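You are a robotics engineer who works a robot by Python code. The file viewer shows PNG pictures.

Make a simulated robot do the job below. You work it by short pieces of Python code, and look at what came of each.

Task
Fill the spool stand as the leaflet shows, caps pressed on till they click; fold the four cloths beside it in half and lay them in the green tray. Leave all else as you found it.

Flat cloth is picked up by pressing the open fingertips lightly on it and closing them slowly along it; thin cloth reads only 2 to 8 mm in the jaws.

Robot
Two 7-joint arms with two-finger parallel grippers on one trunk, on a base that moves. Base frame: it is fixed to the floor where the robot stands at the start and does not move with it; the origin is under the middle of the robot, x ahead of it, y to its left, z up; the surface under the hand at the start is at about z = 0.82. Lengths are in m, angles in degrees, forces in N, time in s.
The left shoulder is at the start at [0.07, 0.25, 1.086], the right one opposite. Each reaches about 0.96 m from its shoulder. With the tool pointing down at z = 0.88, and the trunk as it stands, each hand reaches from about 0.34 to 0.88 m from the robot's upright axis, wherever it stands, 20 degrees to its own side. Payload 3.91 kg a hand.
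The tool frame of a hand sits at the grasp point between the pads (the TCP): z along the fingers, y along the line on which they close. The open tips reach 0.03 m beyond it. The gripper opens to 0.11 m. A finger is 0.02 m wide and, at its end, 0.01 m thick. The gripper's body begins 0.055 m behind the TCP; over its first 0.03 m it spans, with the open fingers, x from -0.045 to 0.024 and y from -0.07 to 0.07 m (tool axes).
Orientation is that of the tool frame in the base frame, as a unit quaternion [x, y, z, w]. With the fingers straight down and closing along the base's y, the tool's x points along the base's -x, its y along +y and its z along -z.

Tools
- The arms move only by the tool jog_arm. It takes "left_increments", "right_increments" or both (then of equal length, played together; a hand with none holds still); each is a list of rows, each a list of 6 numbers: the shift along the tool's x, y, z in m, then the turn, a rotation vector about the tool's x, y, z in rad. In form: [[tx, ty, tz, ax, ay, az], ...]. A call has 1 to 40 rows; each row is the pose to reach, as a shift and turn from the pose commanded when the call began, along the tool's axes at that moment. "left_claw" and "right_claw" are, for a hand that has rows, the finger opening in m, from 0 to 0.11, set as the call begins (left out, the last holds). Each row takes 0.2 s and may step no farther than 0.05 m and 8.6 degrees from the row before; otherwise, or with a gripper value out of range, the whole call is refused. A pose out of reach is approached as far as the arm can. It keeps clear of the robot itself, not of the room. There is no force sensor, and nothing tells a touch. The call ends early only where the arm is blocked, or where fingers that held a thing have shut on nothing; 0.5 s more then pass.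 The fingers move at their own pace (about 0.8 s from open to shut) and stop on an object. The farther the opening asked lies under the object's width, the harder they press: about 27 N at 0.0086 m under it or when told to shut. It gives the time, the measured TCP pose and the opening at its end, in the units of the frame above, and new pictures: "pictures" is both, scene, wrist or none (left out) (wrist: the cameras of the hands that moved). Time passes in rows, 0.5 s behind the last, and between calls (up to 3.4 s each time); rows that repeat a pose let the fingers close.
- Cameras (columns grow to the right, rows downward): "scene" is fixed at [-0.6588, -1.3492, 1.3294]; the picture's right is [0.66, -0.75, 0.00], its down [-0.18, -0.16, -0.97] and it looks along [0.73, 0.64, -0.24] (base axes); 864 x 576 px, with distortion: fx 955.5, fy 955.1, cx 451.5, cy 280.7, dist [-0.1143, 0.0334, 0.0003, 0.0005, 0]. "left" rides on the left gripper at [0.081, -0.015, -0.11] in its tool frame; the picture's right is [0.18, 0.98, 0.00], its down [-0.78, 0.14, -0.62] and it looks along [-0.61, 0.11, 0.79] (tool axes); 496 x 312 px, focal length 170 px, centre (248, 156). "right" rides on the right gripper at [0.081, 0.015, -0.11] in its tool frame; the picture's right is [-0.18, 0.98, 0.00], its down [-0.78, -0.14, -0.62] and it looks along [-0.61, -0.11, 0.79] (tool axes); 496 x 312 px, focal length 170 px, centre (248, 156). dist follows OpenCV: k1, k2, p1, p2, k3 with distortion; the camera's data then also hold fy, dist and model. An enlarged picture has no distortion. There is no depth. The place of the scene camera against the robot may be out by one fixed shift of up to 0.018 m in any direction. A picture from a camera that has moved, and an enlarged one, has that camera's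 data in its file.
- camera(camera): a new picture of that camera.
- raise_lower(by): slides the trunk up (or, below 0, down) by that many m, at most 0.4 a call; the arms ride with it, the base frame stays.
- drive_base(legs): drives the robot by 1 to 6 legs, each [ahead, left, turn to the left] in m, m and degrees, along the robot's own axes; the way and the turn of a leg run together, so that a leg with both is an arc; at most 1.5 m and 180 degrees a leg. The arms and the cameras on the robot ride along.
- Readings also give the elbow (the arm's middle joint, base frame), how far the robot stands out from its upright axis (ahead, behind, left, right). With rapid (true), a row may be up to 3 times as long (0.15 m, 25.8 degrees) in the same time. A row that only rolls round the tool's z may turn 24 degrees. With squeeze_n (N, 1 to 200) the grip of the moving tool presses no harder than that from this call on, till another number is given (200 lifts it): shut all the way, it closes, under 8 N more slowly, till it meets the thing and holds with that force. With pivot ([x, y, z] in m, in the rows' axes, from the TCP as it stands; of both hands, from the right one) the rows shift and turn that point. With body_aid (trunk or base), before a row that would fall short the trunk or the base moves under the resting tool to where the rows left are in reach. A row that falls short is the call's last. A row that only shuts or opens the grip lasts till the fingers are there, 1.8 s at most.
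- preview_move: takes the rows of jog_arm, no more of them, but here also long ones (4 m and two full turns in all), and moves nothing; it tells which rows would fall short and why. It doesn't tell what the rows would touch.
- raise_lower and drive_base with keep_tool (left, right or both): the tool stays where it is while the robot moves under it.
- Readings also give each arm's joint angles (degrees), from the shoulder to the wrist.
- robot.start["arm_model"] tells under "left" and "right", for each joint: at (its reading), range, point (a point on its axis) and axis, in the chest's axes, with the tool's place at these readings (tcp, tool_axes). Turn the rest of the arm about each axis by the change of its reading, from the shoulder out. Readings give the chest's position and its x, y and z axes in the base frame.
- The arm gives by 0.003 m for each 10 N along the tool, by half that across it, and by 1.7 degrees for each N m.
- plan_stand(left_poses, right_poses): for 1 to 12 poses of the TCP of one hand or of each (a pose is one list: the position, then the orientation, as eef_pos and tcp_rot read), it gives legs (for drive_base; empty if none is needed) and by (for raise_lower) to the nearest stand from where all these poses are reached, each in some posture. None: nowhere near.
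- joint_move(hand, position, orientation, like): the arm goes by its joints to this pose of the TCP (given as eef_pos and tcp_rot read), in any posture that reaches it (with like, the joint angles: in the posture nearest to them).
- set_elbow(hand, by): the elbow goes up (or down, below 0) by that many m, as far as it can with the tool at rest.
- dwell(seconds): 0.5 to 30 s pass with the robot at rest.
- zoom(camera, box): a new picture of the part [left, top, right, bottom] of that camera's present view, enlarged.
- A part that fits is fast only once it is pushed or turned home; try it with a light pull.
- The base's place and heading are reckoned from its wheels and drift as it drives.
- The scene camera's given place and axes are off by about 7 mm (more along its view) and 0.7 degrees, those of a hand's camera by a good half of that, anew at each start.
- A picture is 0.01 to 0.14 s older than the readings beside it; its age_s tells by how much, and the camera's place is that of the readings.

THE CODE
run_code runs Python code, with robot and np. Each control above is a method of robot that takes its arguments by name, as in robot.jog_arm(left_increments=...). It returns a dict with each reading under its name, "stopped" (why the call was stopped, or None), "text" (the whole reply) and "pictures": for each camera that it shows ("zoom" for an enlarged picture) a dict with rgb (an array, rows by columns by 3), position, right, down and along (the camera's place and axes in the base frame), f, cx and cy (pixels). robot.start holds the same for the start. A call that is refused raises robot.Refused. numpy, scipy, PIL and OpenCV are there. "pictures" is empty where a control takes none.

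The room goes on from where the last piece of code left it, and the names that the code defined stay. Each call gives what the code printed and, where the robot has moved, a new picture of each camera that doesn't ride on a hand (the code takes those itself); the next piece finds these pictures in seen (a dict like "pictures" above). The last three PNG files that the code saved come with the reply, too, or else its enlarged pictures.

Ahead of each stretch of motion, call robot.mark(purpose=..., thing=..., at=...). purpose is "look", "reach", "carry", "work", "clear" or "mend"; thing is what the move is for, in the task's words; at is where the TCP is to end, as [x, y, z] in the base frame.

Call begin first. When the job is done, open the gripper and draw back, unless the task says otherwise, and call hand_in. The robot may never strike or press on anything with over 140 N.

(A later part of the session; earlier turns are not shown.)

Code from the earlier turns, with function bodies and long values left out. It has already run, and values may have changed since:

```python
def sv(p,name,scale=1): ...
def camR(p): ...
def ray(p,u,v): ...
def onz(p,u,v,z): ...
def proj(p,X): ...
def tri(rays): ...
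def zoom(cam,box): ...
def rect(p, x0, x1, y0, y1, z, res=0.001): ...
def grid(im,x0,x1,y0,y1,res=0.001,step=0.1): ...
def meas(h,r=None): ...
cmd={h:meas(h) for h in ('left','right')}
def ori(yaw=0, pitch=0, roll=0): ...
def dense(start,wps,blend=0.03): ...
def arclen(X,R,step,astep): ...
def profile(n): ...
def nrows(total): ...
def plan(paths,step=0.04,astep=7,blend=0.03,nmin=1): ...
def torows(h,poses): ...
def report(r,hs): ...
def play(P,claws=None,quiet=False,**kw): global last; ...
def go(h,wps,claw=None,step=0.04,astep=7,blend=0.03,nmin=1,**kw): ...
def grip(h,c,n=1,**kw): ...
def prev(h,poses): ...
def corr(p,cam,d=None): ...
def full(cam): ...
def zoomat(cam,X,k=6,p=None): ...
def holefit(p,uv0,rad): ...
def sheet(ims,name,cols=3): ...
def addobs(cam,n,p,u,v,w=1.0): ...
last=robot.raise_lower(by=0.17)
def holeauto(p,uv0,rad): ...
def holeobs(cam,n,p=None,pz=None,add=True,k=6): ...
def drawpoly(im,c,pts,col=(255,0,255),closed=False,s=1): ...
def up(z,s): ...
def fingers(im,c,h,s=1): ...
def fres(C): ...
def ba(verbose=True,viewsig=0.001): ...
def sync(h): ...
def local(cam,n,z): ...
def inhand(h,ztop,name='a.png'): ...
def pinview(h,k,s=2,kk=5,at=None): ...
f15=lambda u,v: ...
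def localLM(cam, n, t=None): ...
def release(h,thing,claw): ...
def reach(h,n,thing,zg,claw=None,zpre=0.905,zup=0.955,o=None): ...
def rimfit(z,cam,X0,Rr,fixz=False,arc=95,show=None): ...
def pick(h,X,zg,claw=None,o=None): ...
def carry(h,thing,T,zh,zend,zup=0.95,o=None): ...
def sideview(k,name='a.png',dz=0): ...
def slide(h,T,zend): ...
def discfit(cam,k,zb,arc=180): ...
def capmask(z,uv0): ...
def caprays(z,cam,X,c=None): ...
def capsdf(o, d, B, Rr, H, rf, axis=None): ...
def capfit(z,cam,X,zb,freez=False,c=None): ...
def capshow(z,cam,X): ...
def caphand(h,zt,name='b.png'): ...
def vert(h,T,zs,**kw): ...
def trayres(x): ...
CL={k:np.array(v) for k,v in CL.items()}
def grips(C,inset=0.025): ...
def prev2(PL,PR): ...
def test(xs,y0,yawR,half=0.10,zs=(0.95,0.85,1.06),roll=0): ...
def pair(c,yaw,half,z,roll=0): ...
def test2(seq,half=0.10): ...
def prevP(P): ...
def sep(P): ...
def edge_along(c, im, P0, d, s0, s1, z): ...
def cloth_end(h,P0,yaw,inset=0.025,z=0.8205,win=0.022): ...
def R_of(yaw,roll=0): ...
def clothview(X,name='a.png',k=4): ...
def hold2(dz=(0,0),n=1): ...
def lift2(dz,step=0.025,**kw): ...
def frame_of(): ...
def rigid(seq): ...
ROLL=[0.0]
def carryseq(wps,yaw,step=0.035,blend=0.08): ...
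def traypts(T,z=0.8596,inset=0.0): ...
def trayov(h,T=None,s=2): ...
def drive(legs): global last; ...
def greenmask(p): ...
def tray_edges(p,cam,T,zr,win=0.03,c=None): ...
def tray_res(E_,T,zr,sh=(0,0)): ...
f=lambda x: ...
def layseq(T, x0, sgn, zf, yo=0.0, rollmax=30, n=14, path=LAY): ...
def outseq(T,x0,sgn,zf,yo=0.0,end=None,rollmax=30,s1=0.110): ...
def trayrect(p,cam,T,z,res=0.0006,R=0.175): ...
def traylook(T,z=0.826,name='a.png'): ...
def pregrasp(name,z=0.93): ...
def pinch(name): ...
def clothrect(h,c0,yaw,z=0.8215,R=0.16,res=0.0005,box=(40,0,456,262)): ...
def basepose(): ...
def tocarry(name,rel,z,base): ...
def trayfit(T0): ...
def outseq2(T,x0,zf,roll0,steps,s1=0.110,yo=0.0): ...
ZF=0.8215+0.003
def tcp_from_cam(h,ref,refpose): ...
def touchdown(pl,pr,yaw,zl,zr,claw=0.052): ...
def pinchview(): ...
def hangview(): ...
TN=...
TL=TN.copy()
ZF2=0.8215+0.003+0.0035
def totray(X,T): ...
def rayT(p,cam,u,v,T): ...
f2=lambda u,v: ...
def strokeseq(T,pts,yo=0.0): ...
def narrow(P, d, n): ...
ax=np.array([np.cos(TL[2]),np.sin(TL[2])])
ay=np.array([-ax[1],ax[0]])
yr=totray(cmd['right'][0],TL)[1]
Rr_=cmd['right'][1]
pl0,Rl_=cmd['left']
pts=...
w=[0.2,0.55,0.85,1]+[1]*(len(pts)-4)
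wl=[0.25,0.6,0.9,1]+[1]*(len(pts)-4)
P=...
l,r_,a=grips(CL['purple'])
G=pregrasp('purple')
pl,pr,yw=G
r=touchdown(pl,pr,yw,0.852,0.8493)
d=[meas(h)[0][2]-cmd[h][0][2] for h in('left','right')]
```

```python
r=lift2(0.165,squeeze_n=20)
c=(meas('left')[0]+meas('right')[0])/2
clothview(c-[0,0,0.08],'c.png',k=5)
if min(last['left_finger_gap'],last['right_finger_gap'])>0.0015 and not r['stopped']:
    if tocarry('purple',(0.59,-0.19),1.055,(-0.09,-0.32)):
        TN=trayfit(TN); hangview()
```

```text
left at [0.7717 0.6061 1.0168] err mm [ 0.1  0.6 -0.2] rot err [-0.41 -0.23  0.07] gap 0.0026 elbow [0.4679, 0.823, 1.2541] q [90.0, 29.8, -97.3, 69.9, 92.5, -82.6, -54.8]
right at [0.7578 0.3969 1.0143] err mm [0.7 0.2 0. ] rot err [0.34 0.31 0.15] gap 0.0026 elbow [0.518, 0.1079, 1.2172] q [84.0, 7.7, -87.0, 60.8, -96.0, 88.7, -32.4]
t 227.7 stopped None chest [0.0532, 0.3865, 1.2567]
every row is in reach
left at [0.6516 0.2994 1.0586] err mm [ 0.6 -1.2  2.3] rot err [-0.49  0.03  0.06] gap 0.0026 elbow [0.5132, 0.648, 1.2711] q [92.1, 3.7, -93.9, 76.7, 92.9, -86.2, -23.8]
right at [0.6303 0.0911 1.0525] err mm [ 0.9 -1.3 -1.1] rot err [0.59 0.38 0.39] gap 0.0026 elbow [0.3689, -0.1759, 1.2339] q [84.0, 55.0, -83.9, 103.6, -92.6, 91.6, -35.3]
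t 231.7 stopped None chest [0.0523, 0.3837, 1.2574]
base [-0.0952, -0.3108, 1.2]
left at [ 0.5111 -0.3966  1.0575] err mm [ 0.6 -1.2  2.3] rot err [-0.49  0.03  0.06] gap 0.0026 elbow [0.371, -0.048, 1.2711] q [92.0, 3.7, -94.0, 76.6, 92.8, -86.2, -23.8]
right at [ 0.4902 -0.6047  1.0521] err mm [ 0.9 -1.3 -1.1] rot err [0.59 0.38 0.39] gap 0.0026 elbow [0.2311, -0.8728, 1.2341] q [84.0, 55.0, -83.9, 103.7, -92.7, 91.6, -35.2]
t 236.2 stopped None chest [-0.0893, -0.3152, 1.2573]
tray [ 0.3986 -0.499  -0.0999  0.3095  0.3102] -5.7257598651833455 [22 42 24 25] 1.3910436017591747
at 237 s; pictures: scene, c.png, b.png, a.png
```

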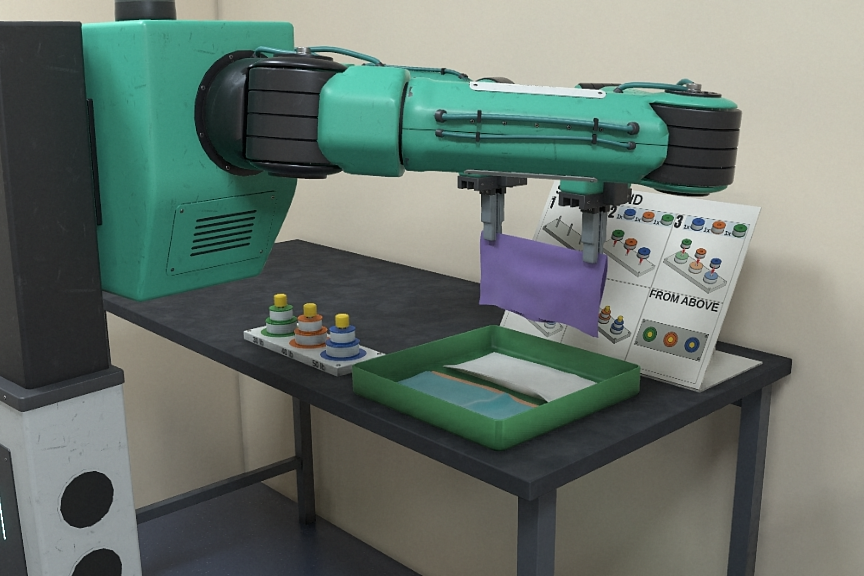

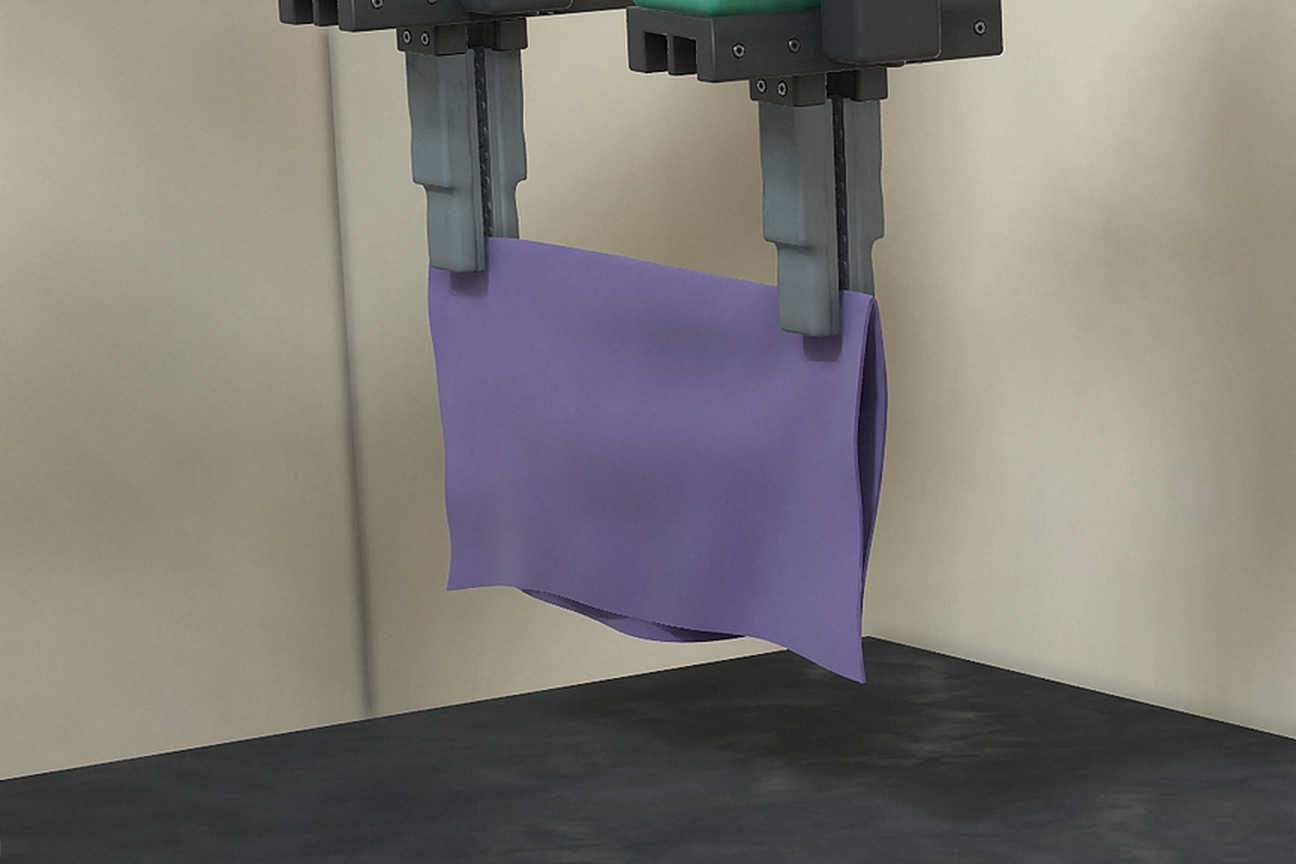

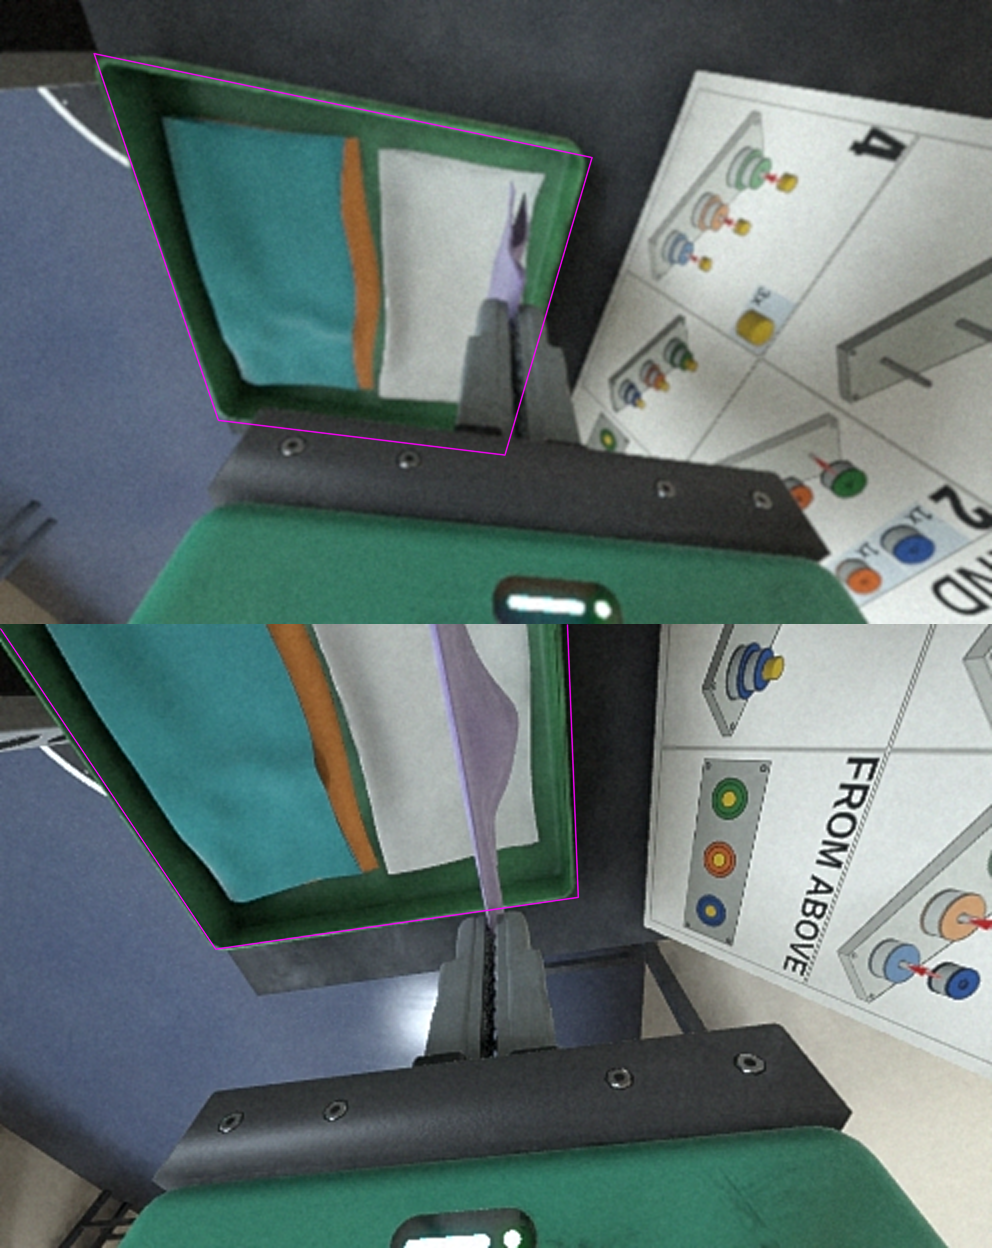

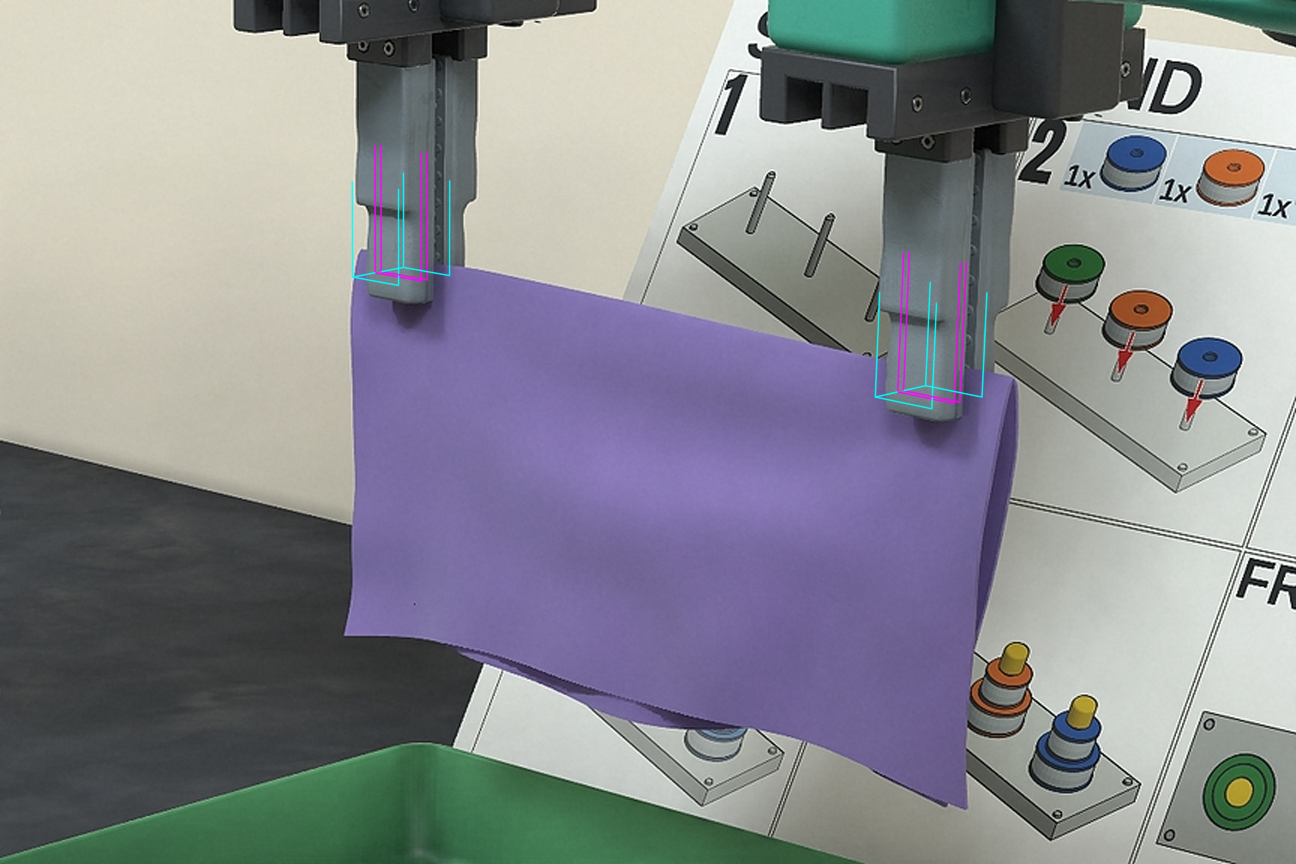

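```python
TL=TN.copy(); TL[0]-=0.002; TL[1]+=0.0013
LAY3=np.array([(0.002,0.119),(0.012,0.109),(0.028,0.099),(0.046,0.085),(0.064,0.068),(0.080,0.051),(0.094,0.034),(0.104,0.021),(0.110,0.0145)])
OUT3=[(0.004,0.0175,21),(0.010,0.0165,16),(0.017,0.0155,11),(0.024,0.015,6),(0.029,0.018,3),(0.031,0.035,1),(0.030,0.065,0),(0.026,0.10,0),(0.02,0.13,0),(0.016,0.145,0)]
X0=0.114
seq=layseq(TL,X0,-1,ZF2,rollmax=24,path=LAY3); P=rigid(seq+outseq2(TL,X0,ZF,24,OUT3,s1=0.110))
P['left']=[(p-[0,0,0.0025*min(1,(i+1)/4)],R) for i,(p,R) in enumerate(P['left'])]
if prevP(P):
    robot.mark(purpose='carry',thing='purple cloth',at=list(P['left'][len(seq)-1][0]))
    r=play({h:P[h][:len(seq)] for h in P}); ROLL[0]=-24
    Pout={h:P[h][len(seq):] for h in P}
    clothview([0.42,-0.50,0.86],k=3.5)
    sheet([up(zoom(h,[148,30,388,181]),1.5) for h in('left','right')],'b.png',2)
```

```text
every row is in reach
left at [ 0.3987 -0.3937  0.8705] err mm [ 0.2 -0.8  2.2] rot err [-0.3   0.07 -0.03] gap 0.0024 elbow [0.363, -0.042, 1.182] q [80.1, 4.4, -112.9, 101.4, 49.5, -72.8, 13.6]
right at [ 0.3785 -0.5988  0.869 ] err mm [0.1 2.2 0. ] rot err [0.68 0.45 0.51] gap 0.0024 elbow [0.1513, -0.9112, 1.1639] q [60.6, 64.7, -95.1, 126.3, -144.4, 67.1, -8.5]
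t 242.3 stopped None chest [-0.0899, -0.3146, 1.2576]
at 242 s; pictures: scene, a.png, b.png
```

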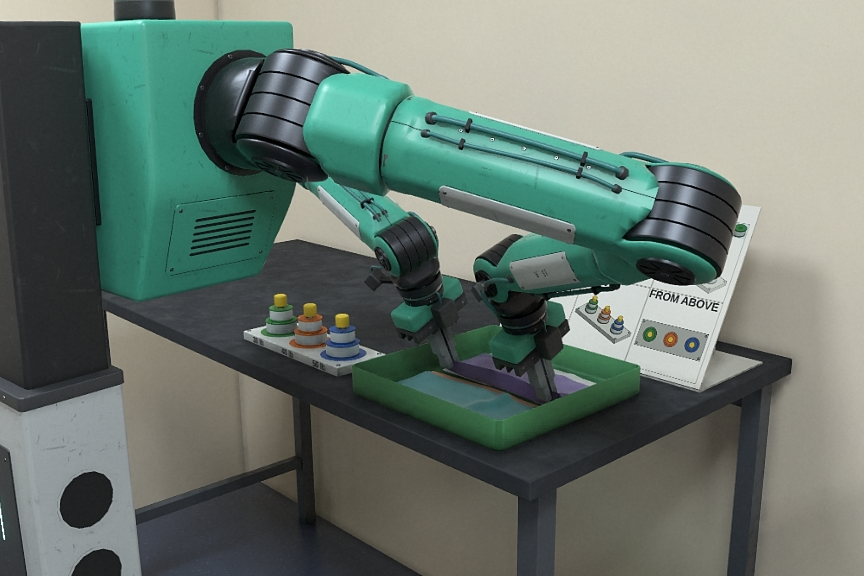

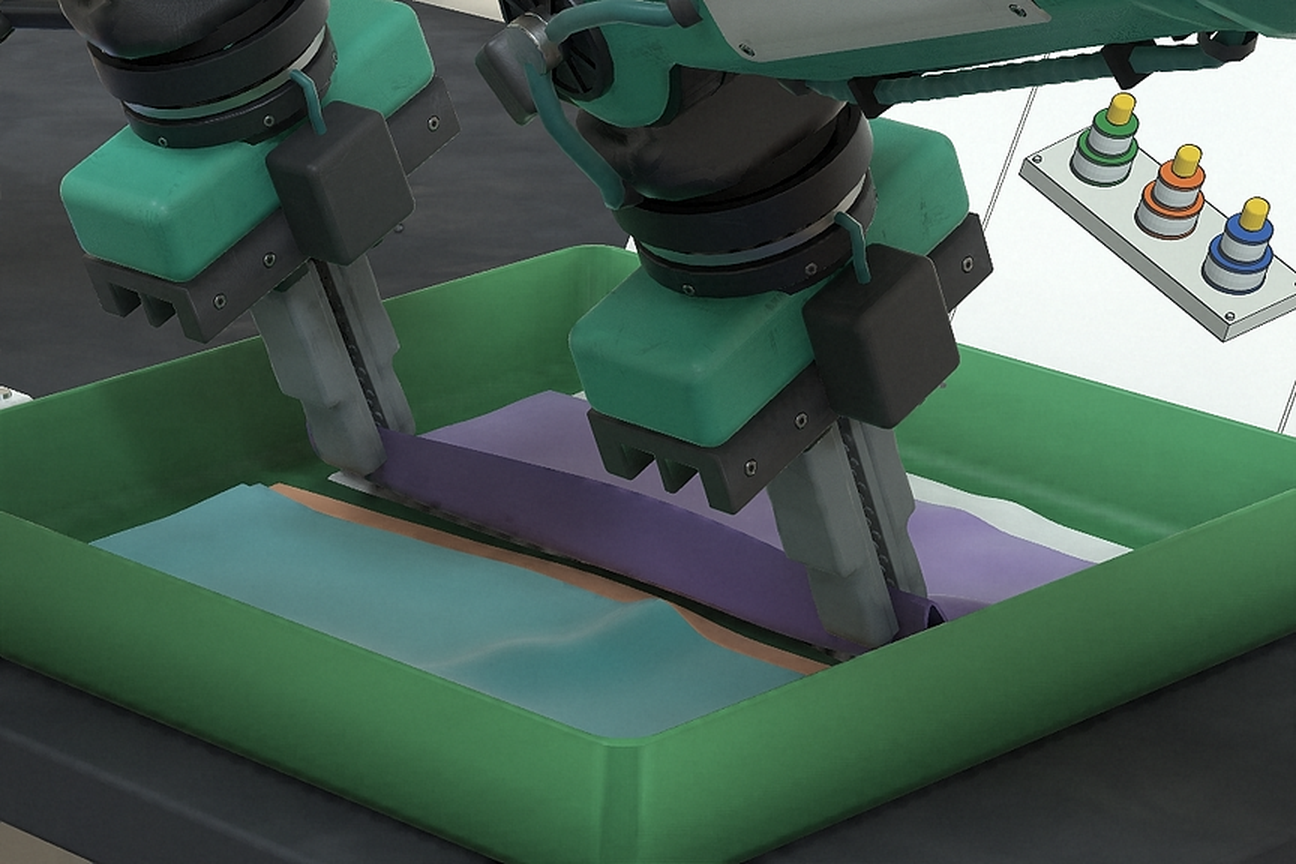

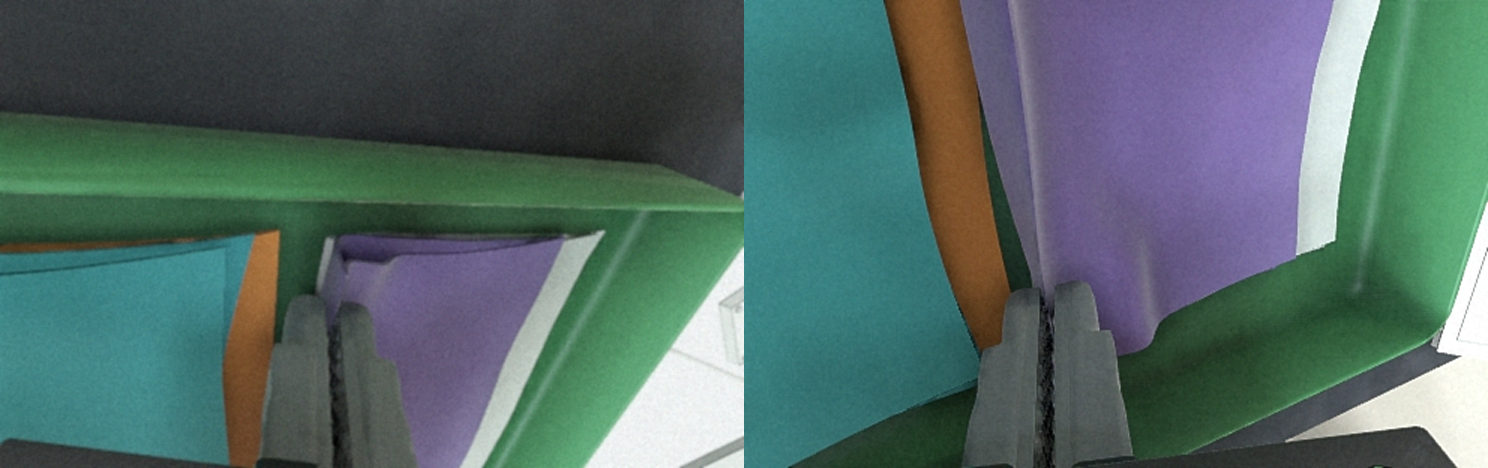

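```python
robot.mark(purpose='clear',thing='purple cloth',at=list(Pout['left'][-1][0]))
r=play(hold2(),{'left':0.016,'right':0.016},quiet=True)
r=play(Pout); ROLL[0]=0
traylook(TN,0.83)
clothview([0.38,-0.51,0.84],'b.png',k=3.5)
sheet([up(zoom('left',[208,50,348,138]),2),up(zoom('right',[208,70,348,158]),2)],'c.png',1)
```

```text
left at [ 0.3964 -0.3922  1.0007] err mm [1.3 0.3 2.7] rot err [-0.64  0.19  0.24] gap 0.0154 elbow [0.3691, -0.0219, 1.244] q [88.3, 7.3, -97.8, 97.6, 87.2, -81.6, -5.9]
right at [ 0.3749 -0.5997  0.9985] err mm [0.7 0.8 0. ] rot err [0.91 0.36 0.08] gap 0.0154 elbow [0.1711, -0.911, 1.217] q [77.0, 64.8, -86.3, 123.8, -98.5, 85.8, -24.5]
t 245.3 stopped None chest [-0.0897, -0.3146, 1.2581]
at 245 s; pictures: scene, a.png, b.png, c.png
```

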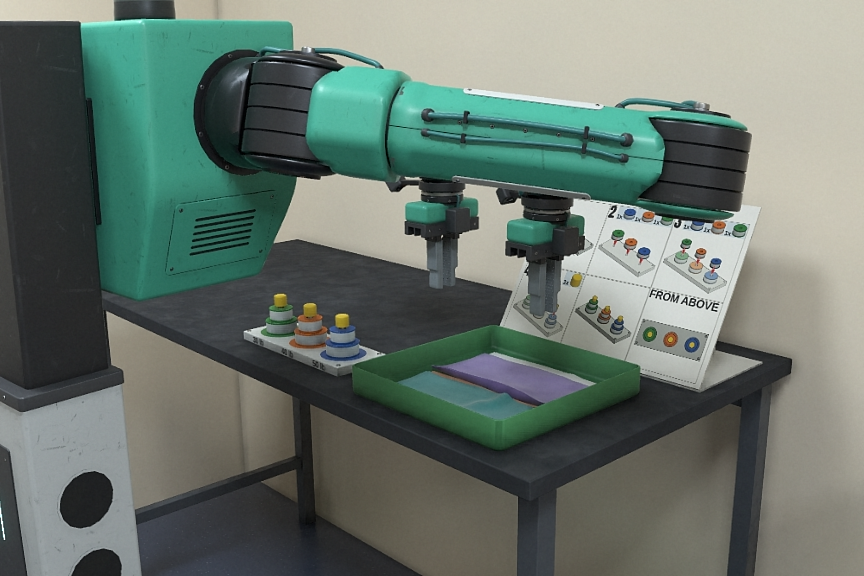

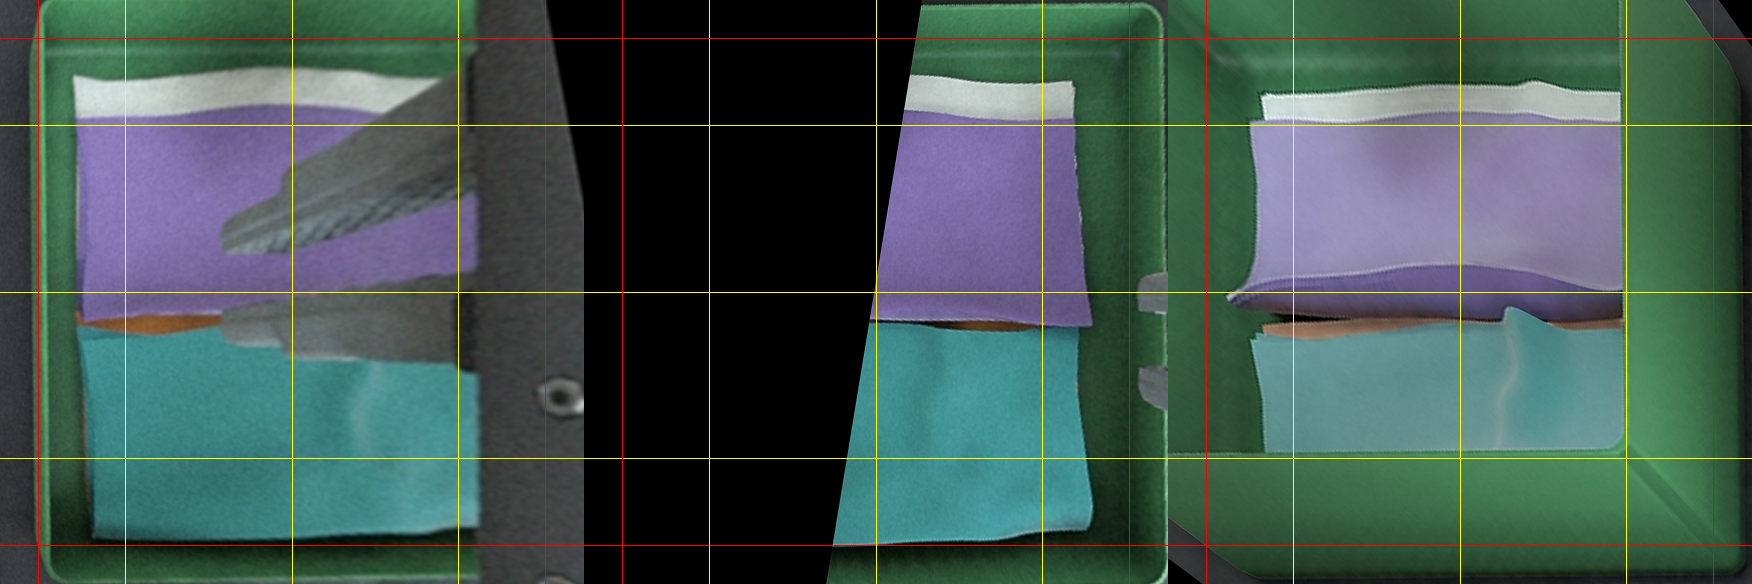

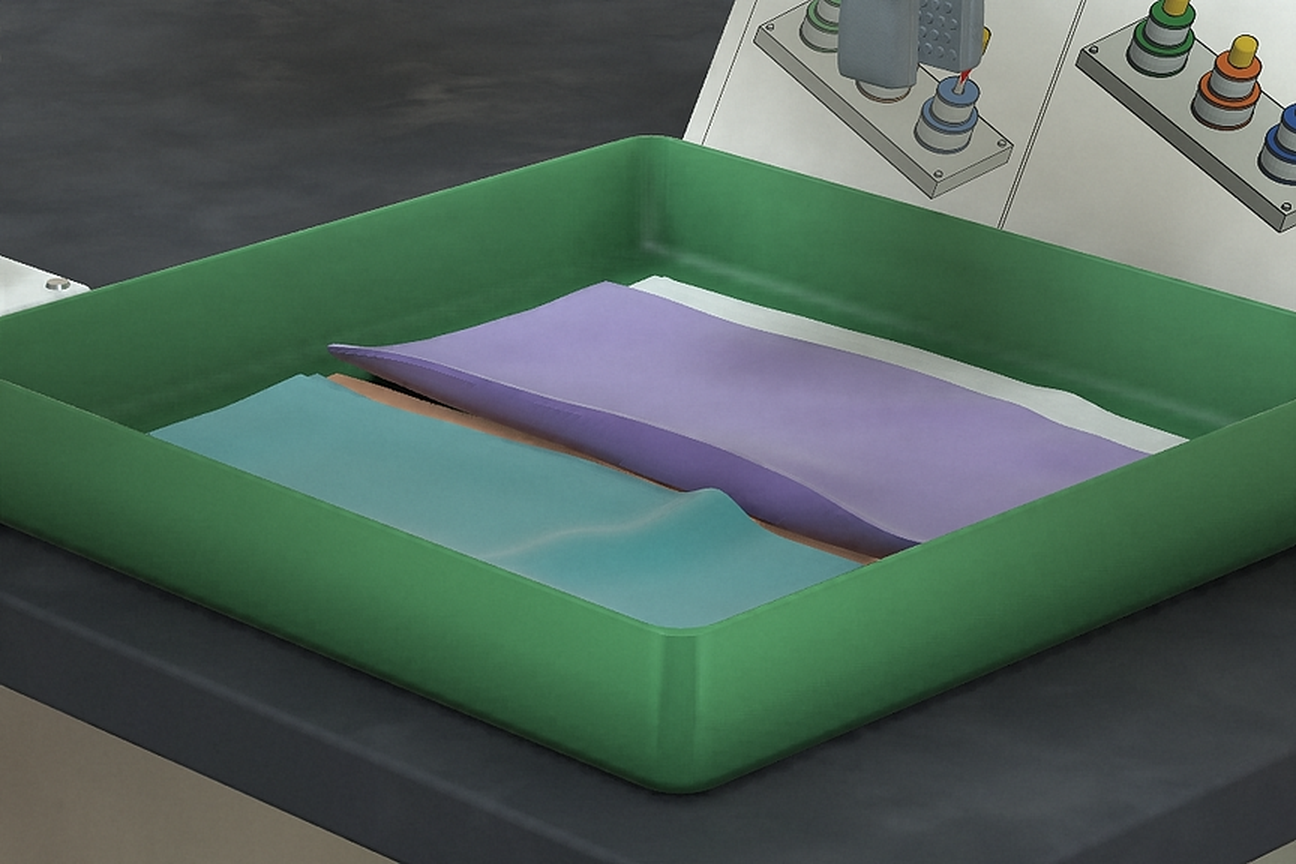

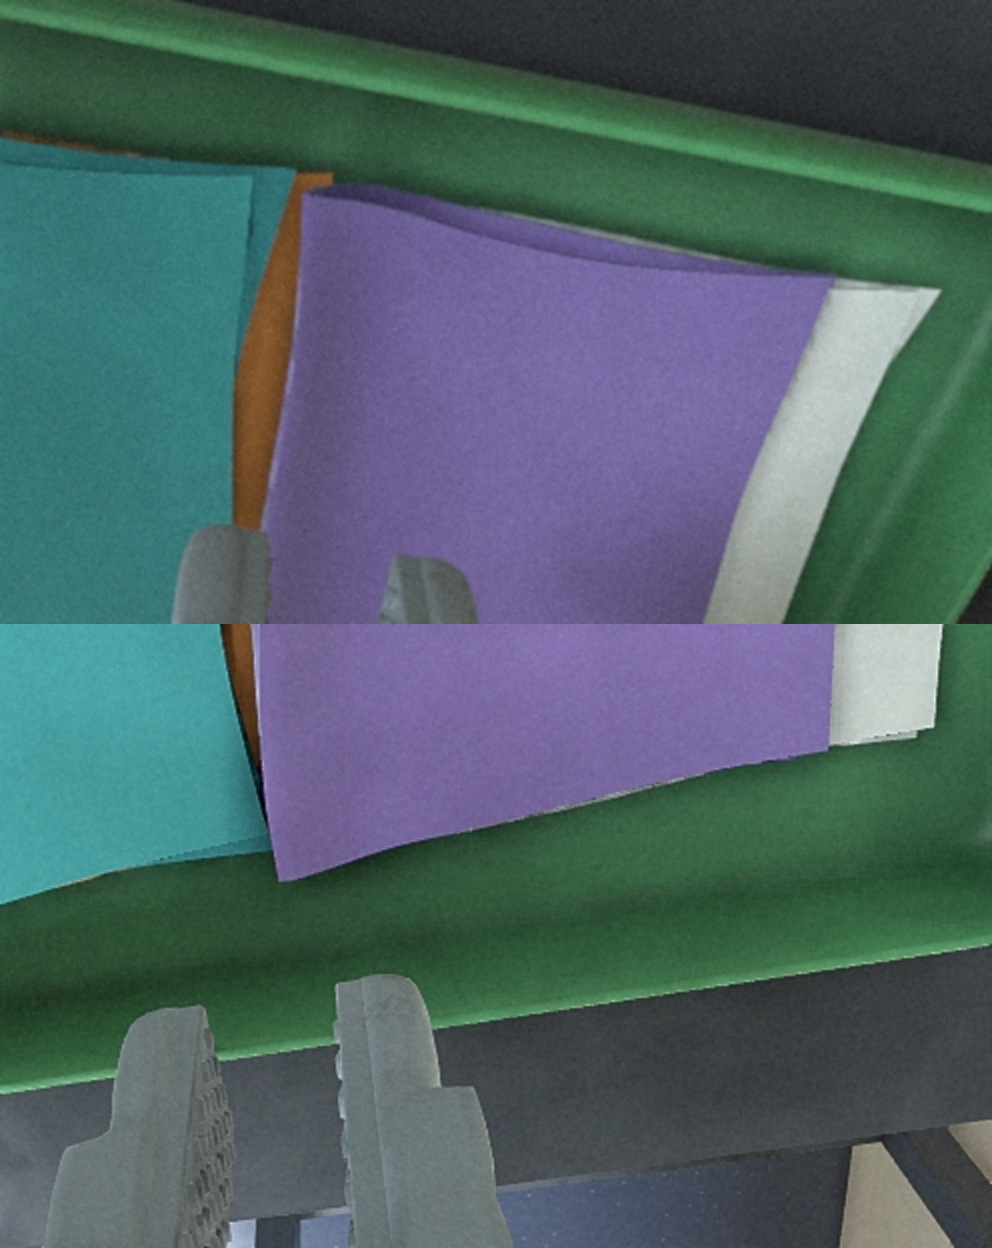

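```python
P=plan({'left':[(cmd['left'][0]+[-0.06,0.07,0.08],cmd['left'][1])],'right':[(cmd['right'][0]+[-0.05,0.0,0.08],cmd['right'][1])]},step=0.03)
if prevP(P):
    robot.mark(purpose='clear',thing='purple cloth',at=list(P['left'][-1][0]))
    r=play(P,{'left':0.11,'right':0.11},squeeze_n=200)
sv(zoomat('scene',[0.346,-0.14,0.86],k=6),'a.png',1.5)
sv(zoom('scene',[340,310,650,460]),'b.png',1.5)
sheet([up(zoom('left',[128,20,408,196]),2),up(zoom('right',[148,0,428,176]),2)],'c.png',1)
```

```text
every row is in reach
left at [ 0.3356 -0.3208  1.08  ] err mm [0.5 1.7 2. ] rot err [-0.64  0.19  0.24] gap 0.1096 elbow [0.3529, 0.052, 1.2931] q [95.7, 18.1, -93.1, 116.0, 94.2, -85.8, 1.1]
right at [ 0.3255 -0.6006  1.0787] err mm [ 1.3 -0.1  0.2] rot err [0.51 0.46 0.24] gap 0.11 elbow [0.1461, -0.926, 1.245] q [85.0, 69.4, -81.6, 133.0, -88.3, 93.6, -20.1]
t 246.9 stopped None chest [-0.09, -0.3139, 1.2558]
at 247 s; pictures: scene, a.png, b.png, c.png
```

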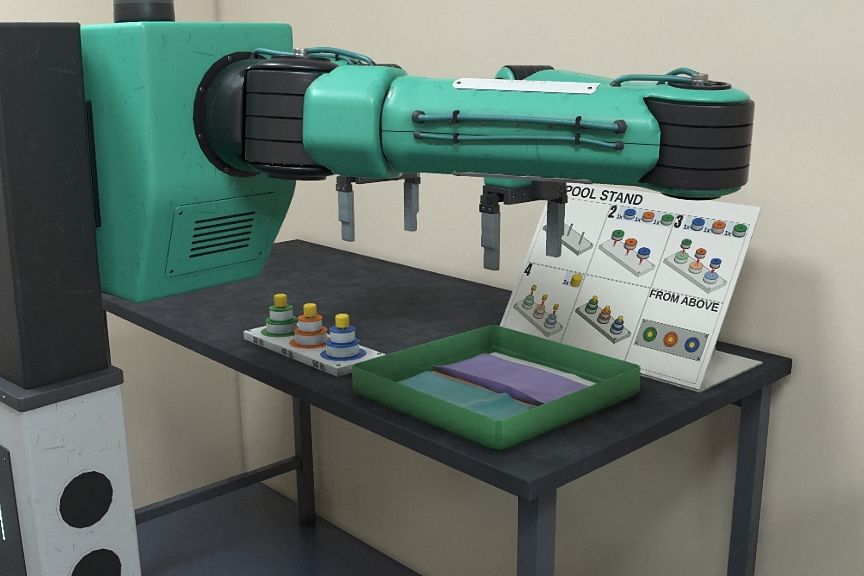

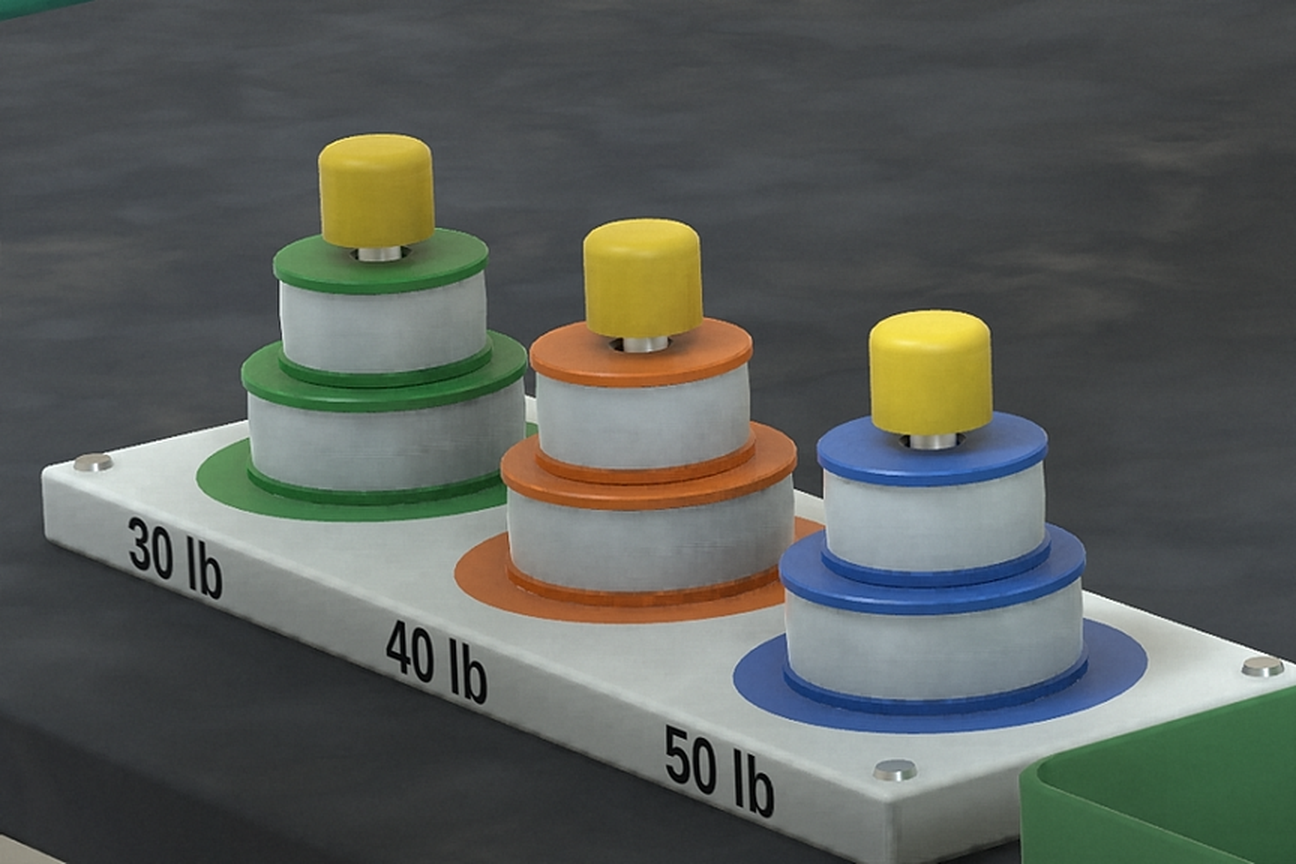

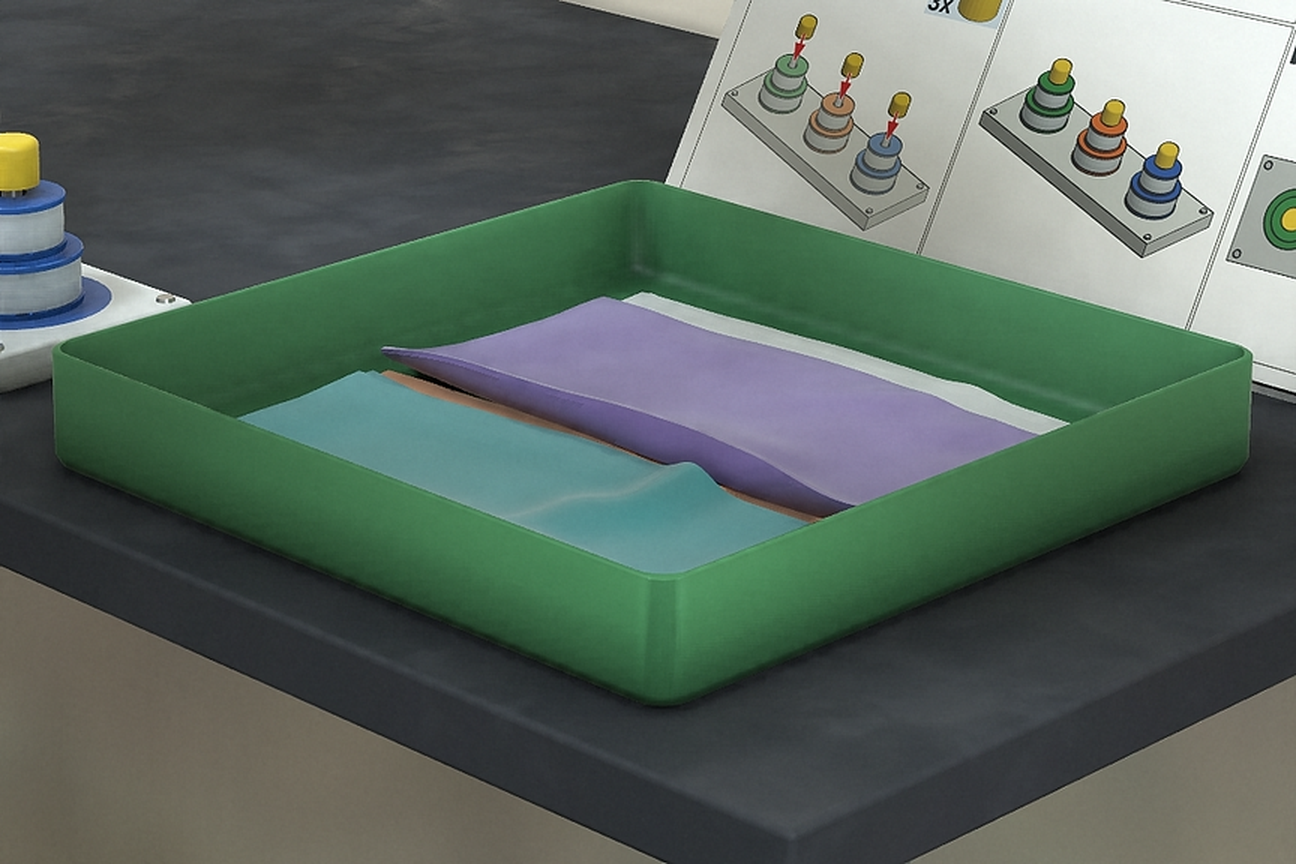

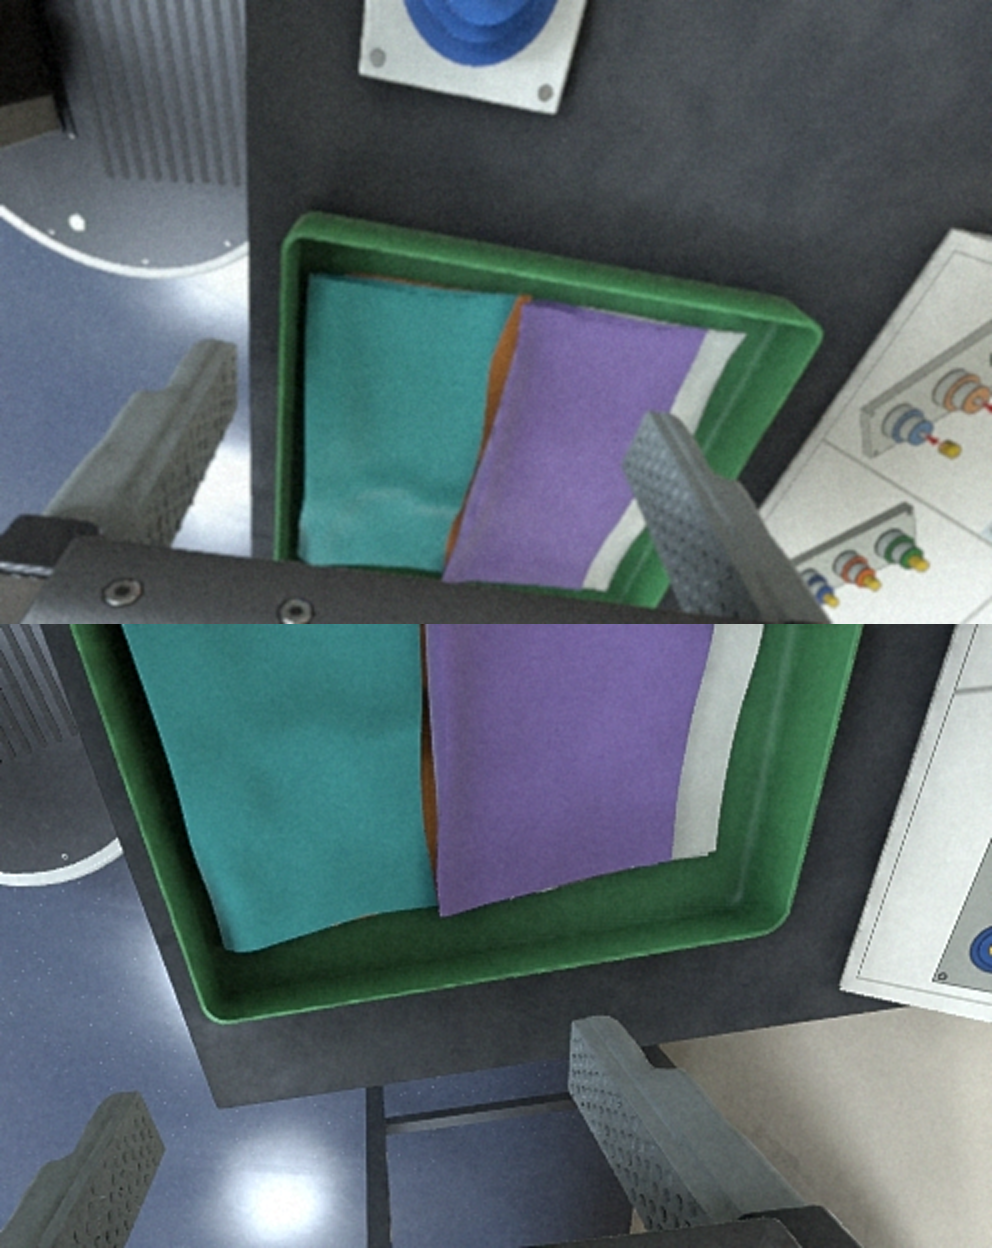

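Request:
hand_in()

```text
Handed in.
```

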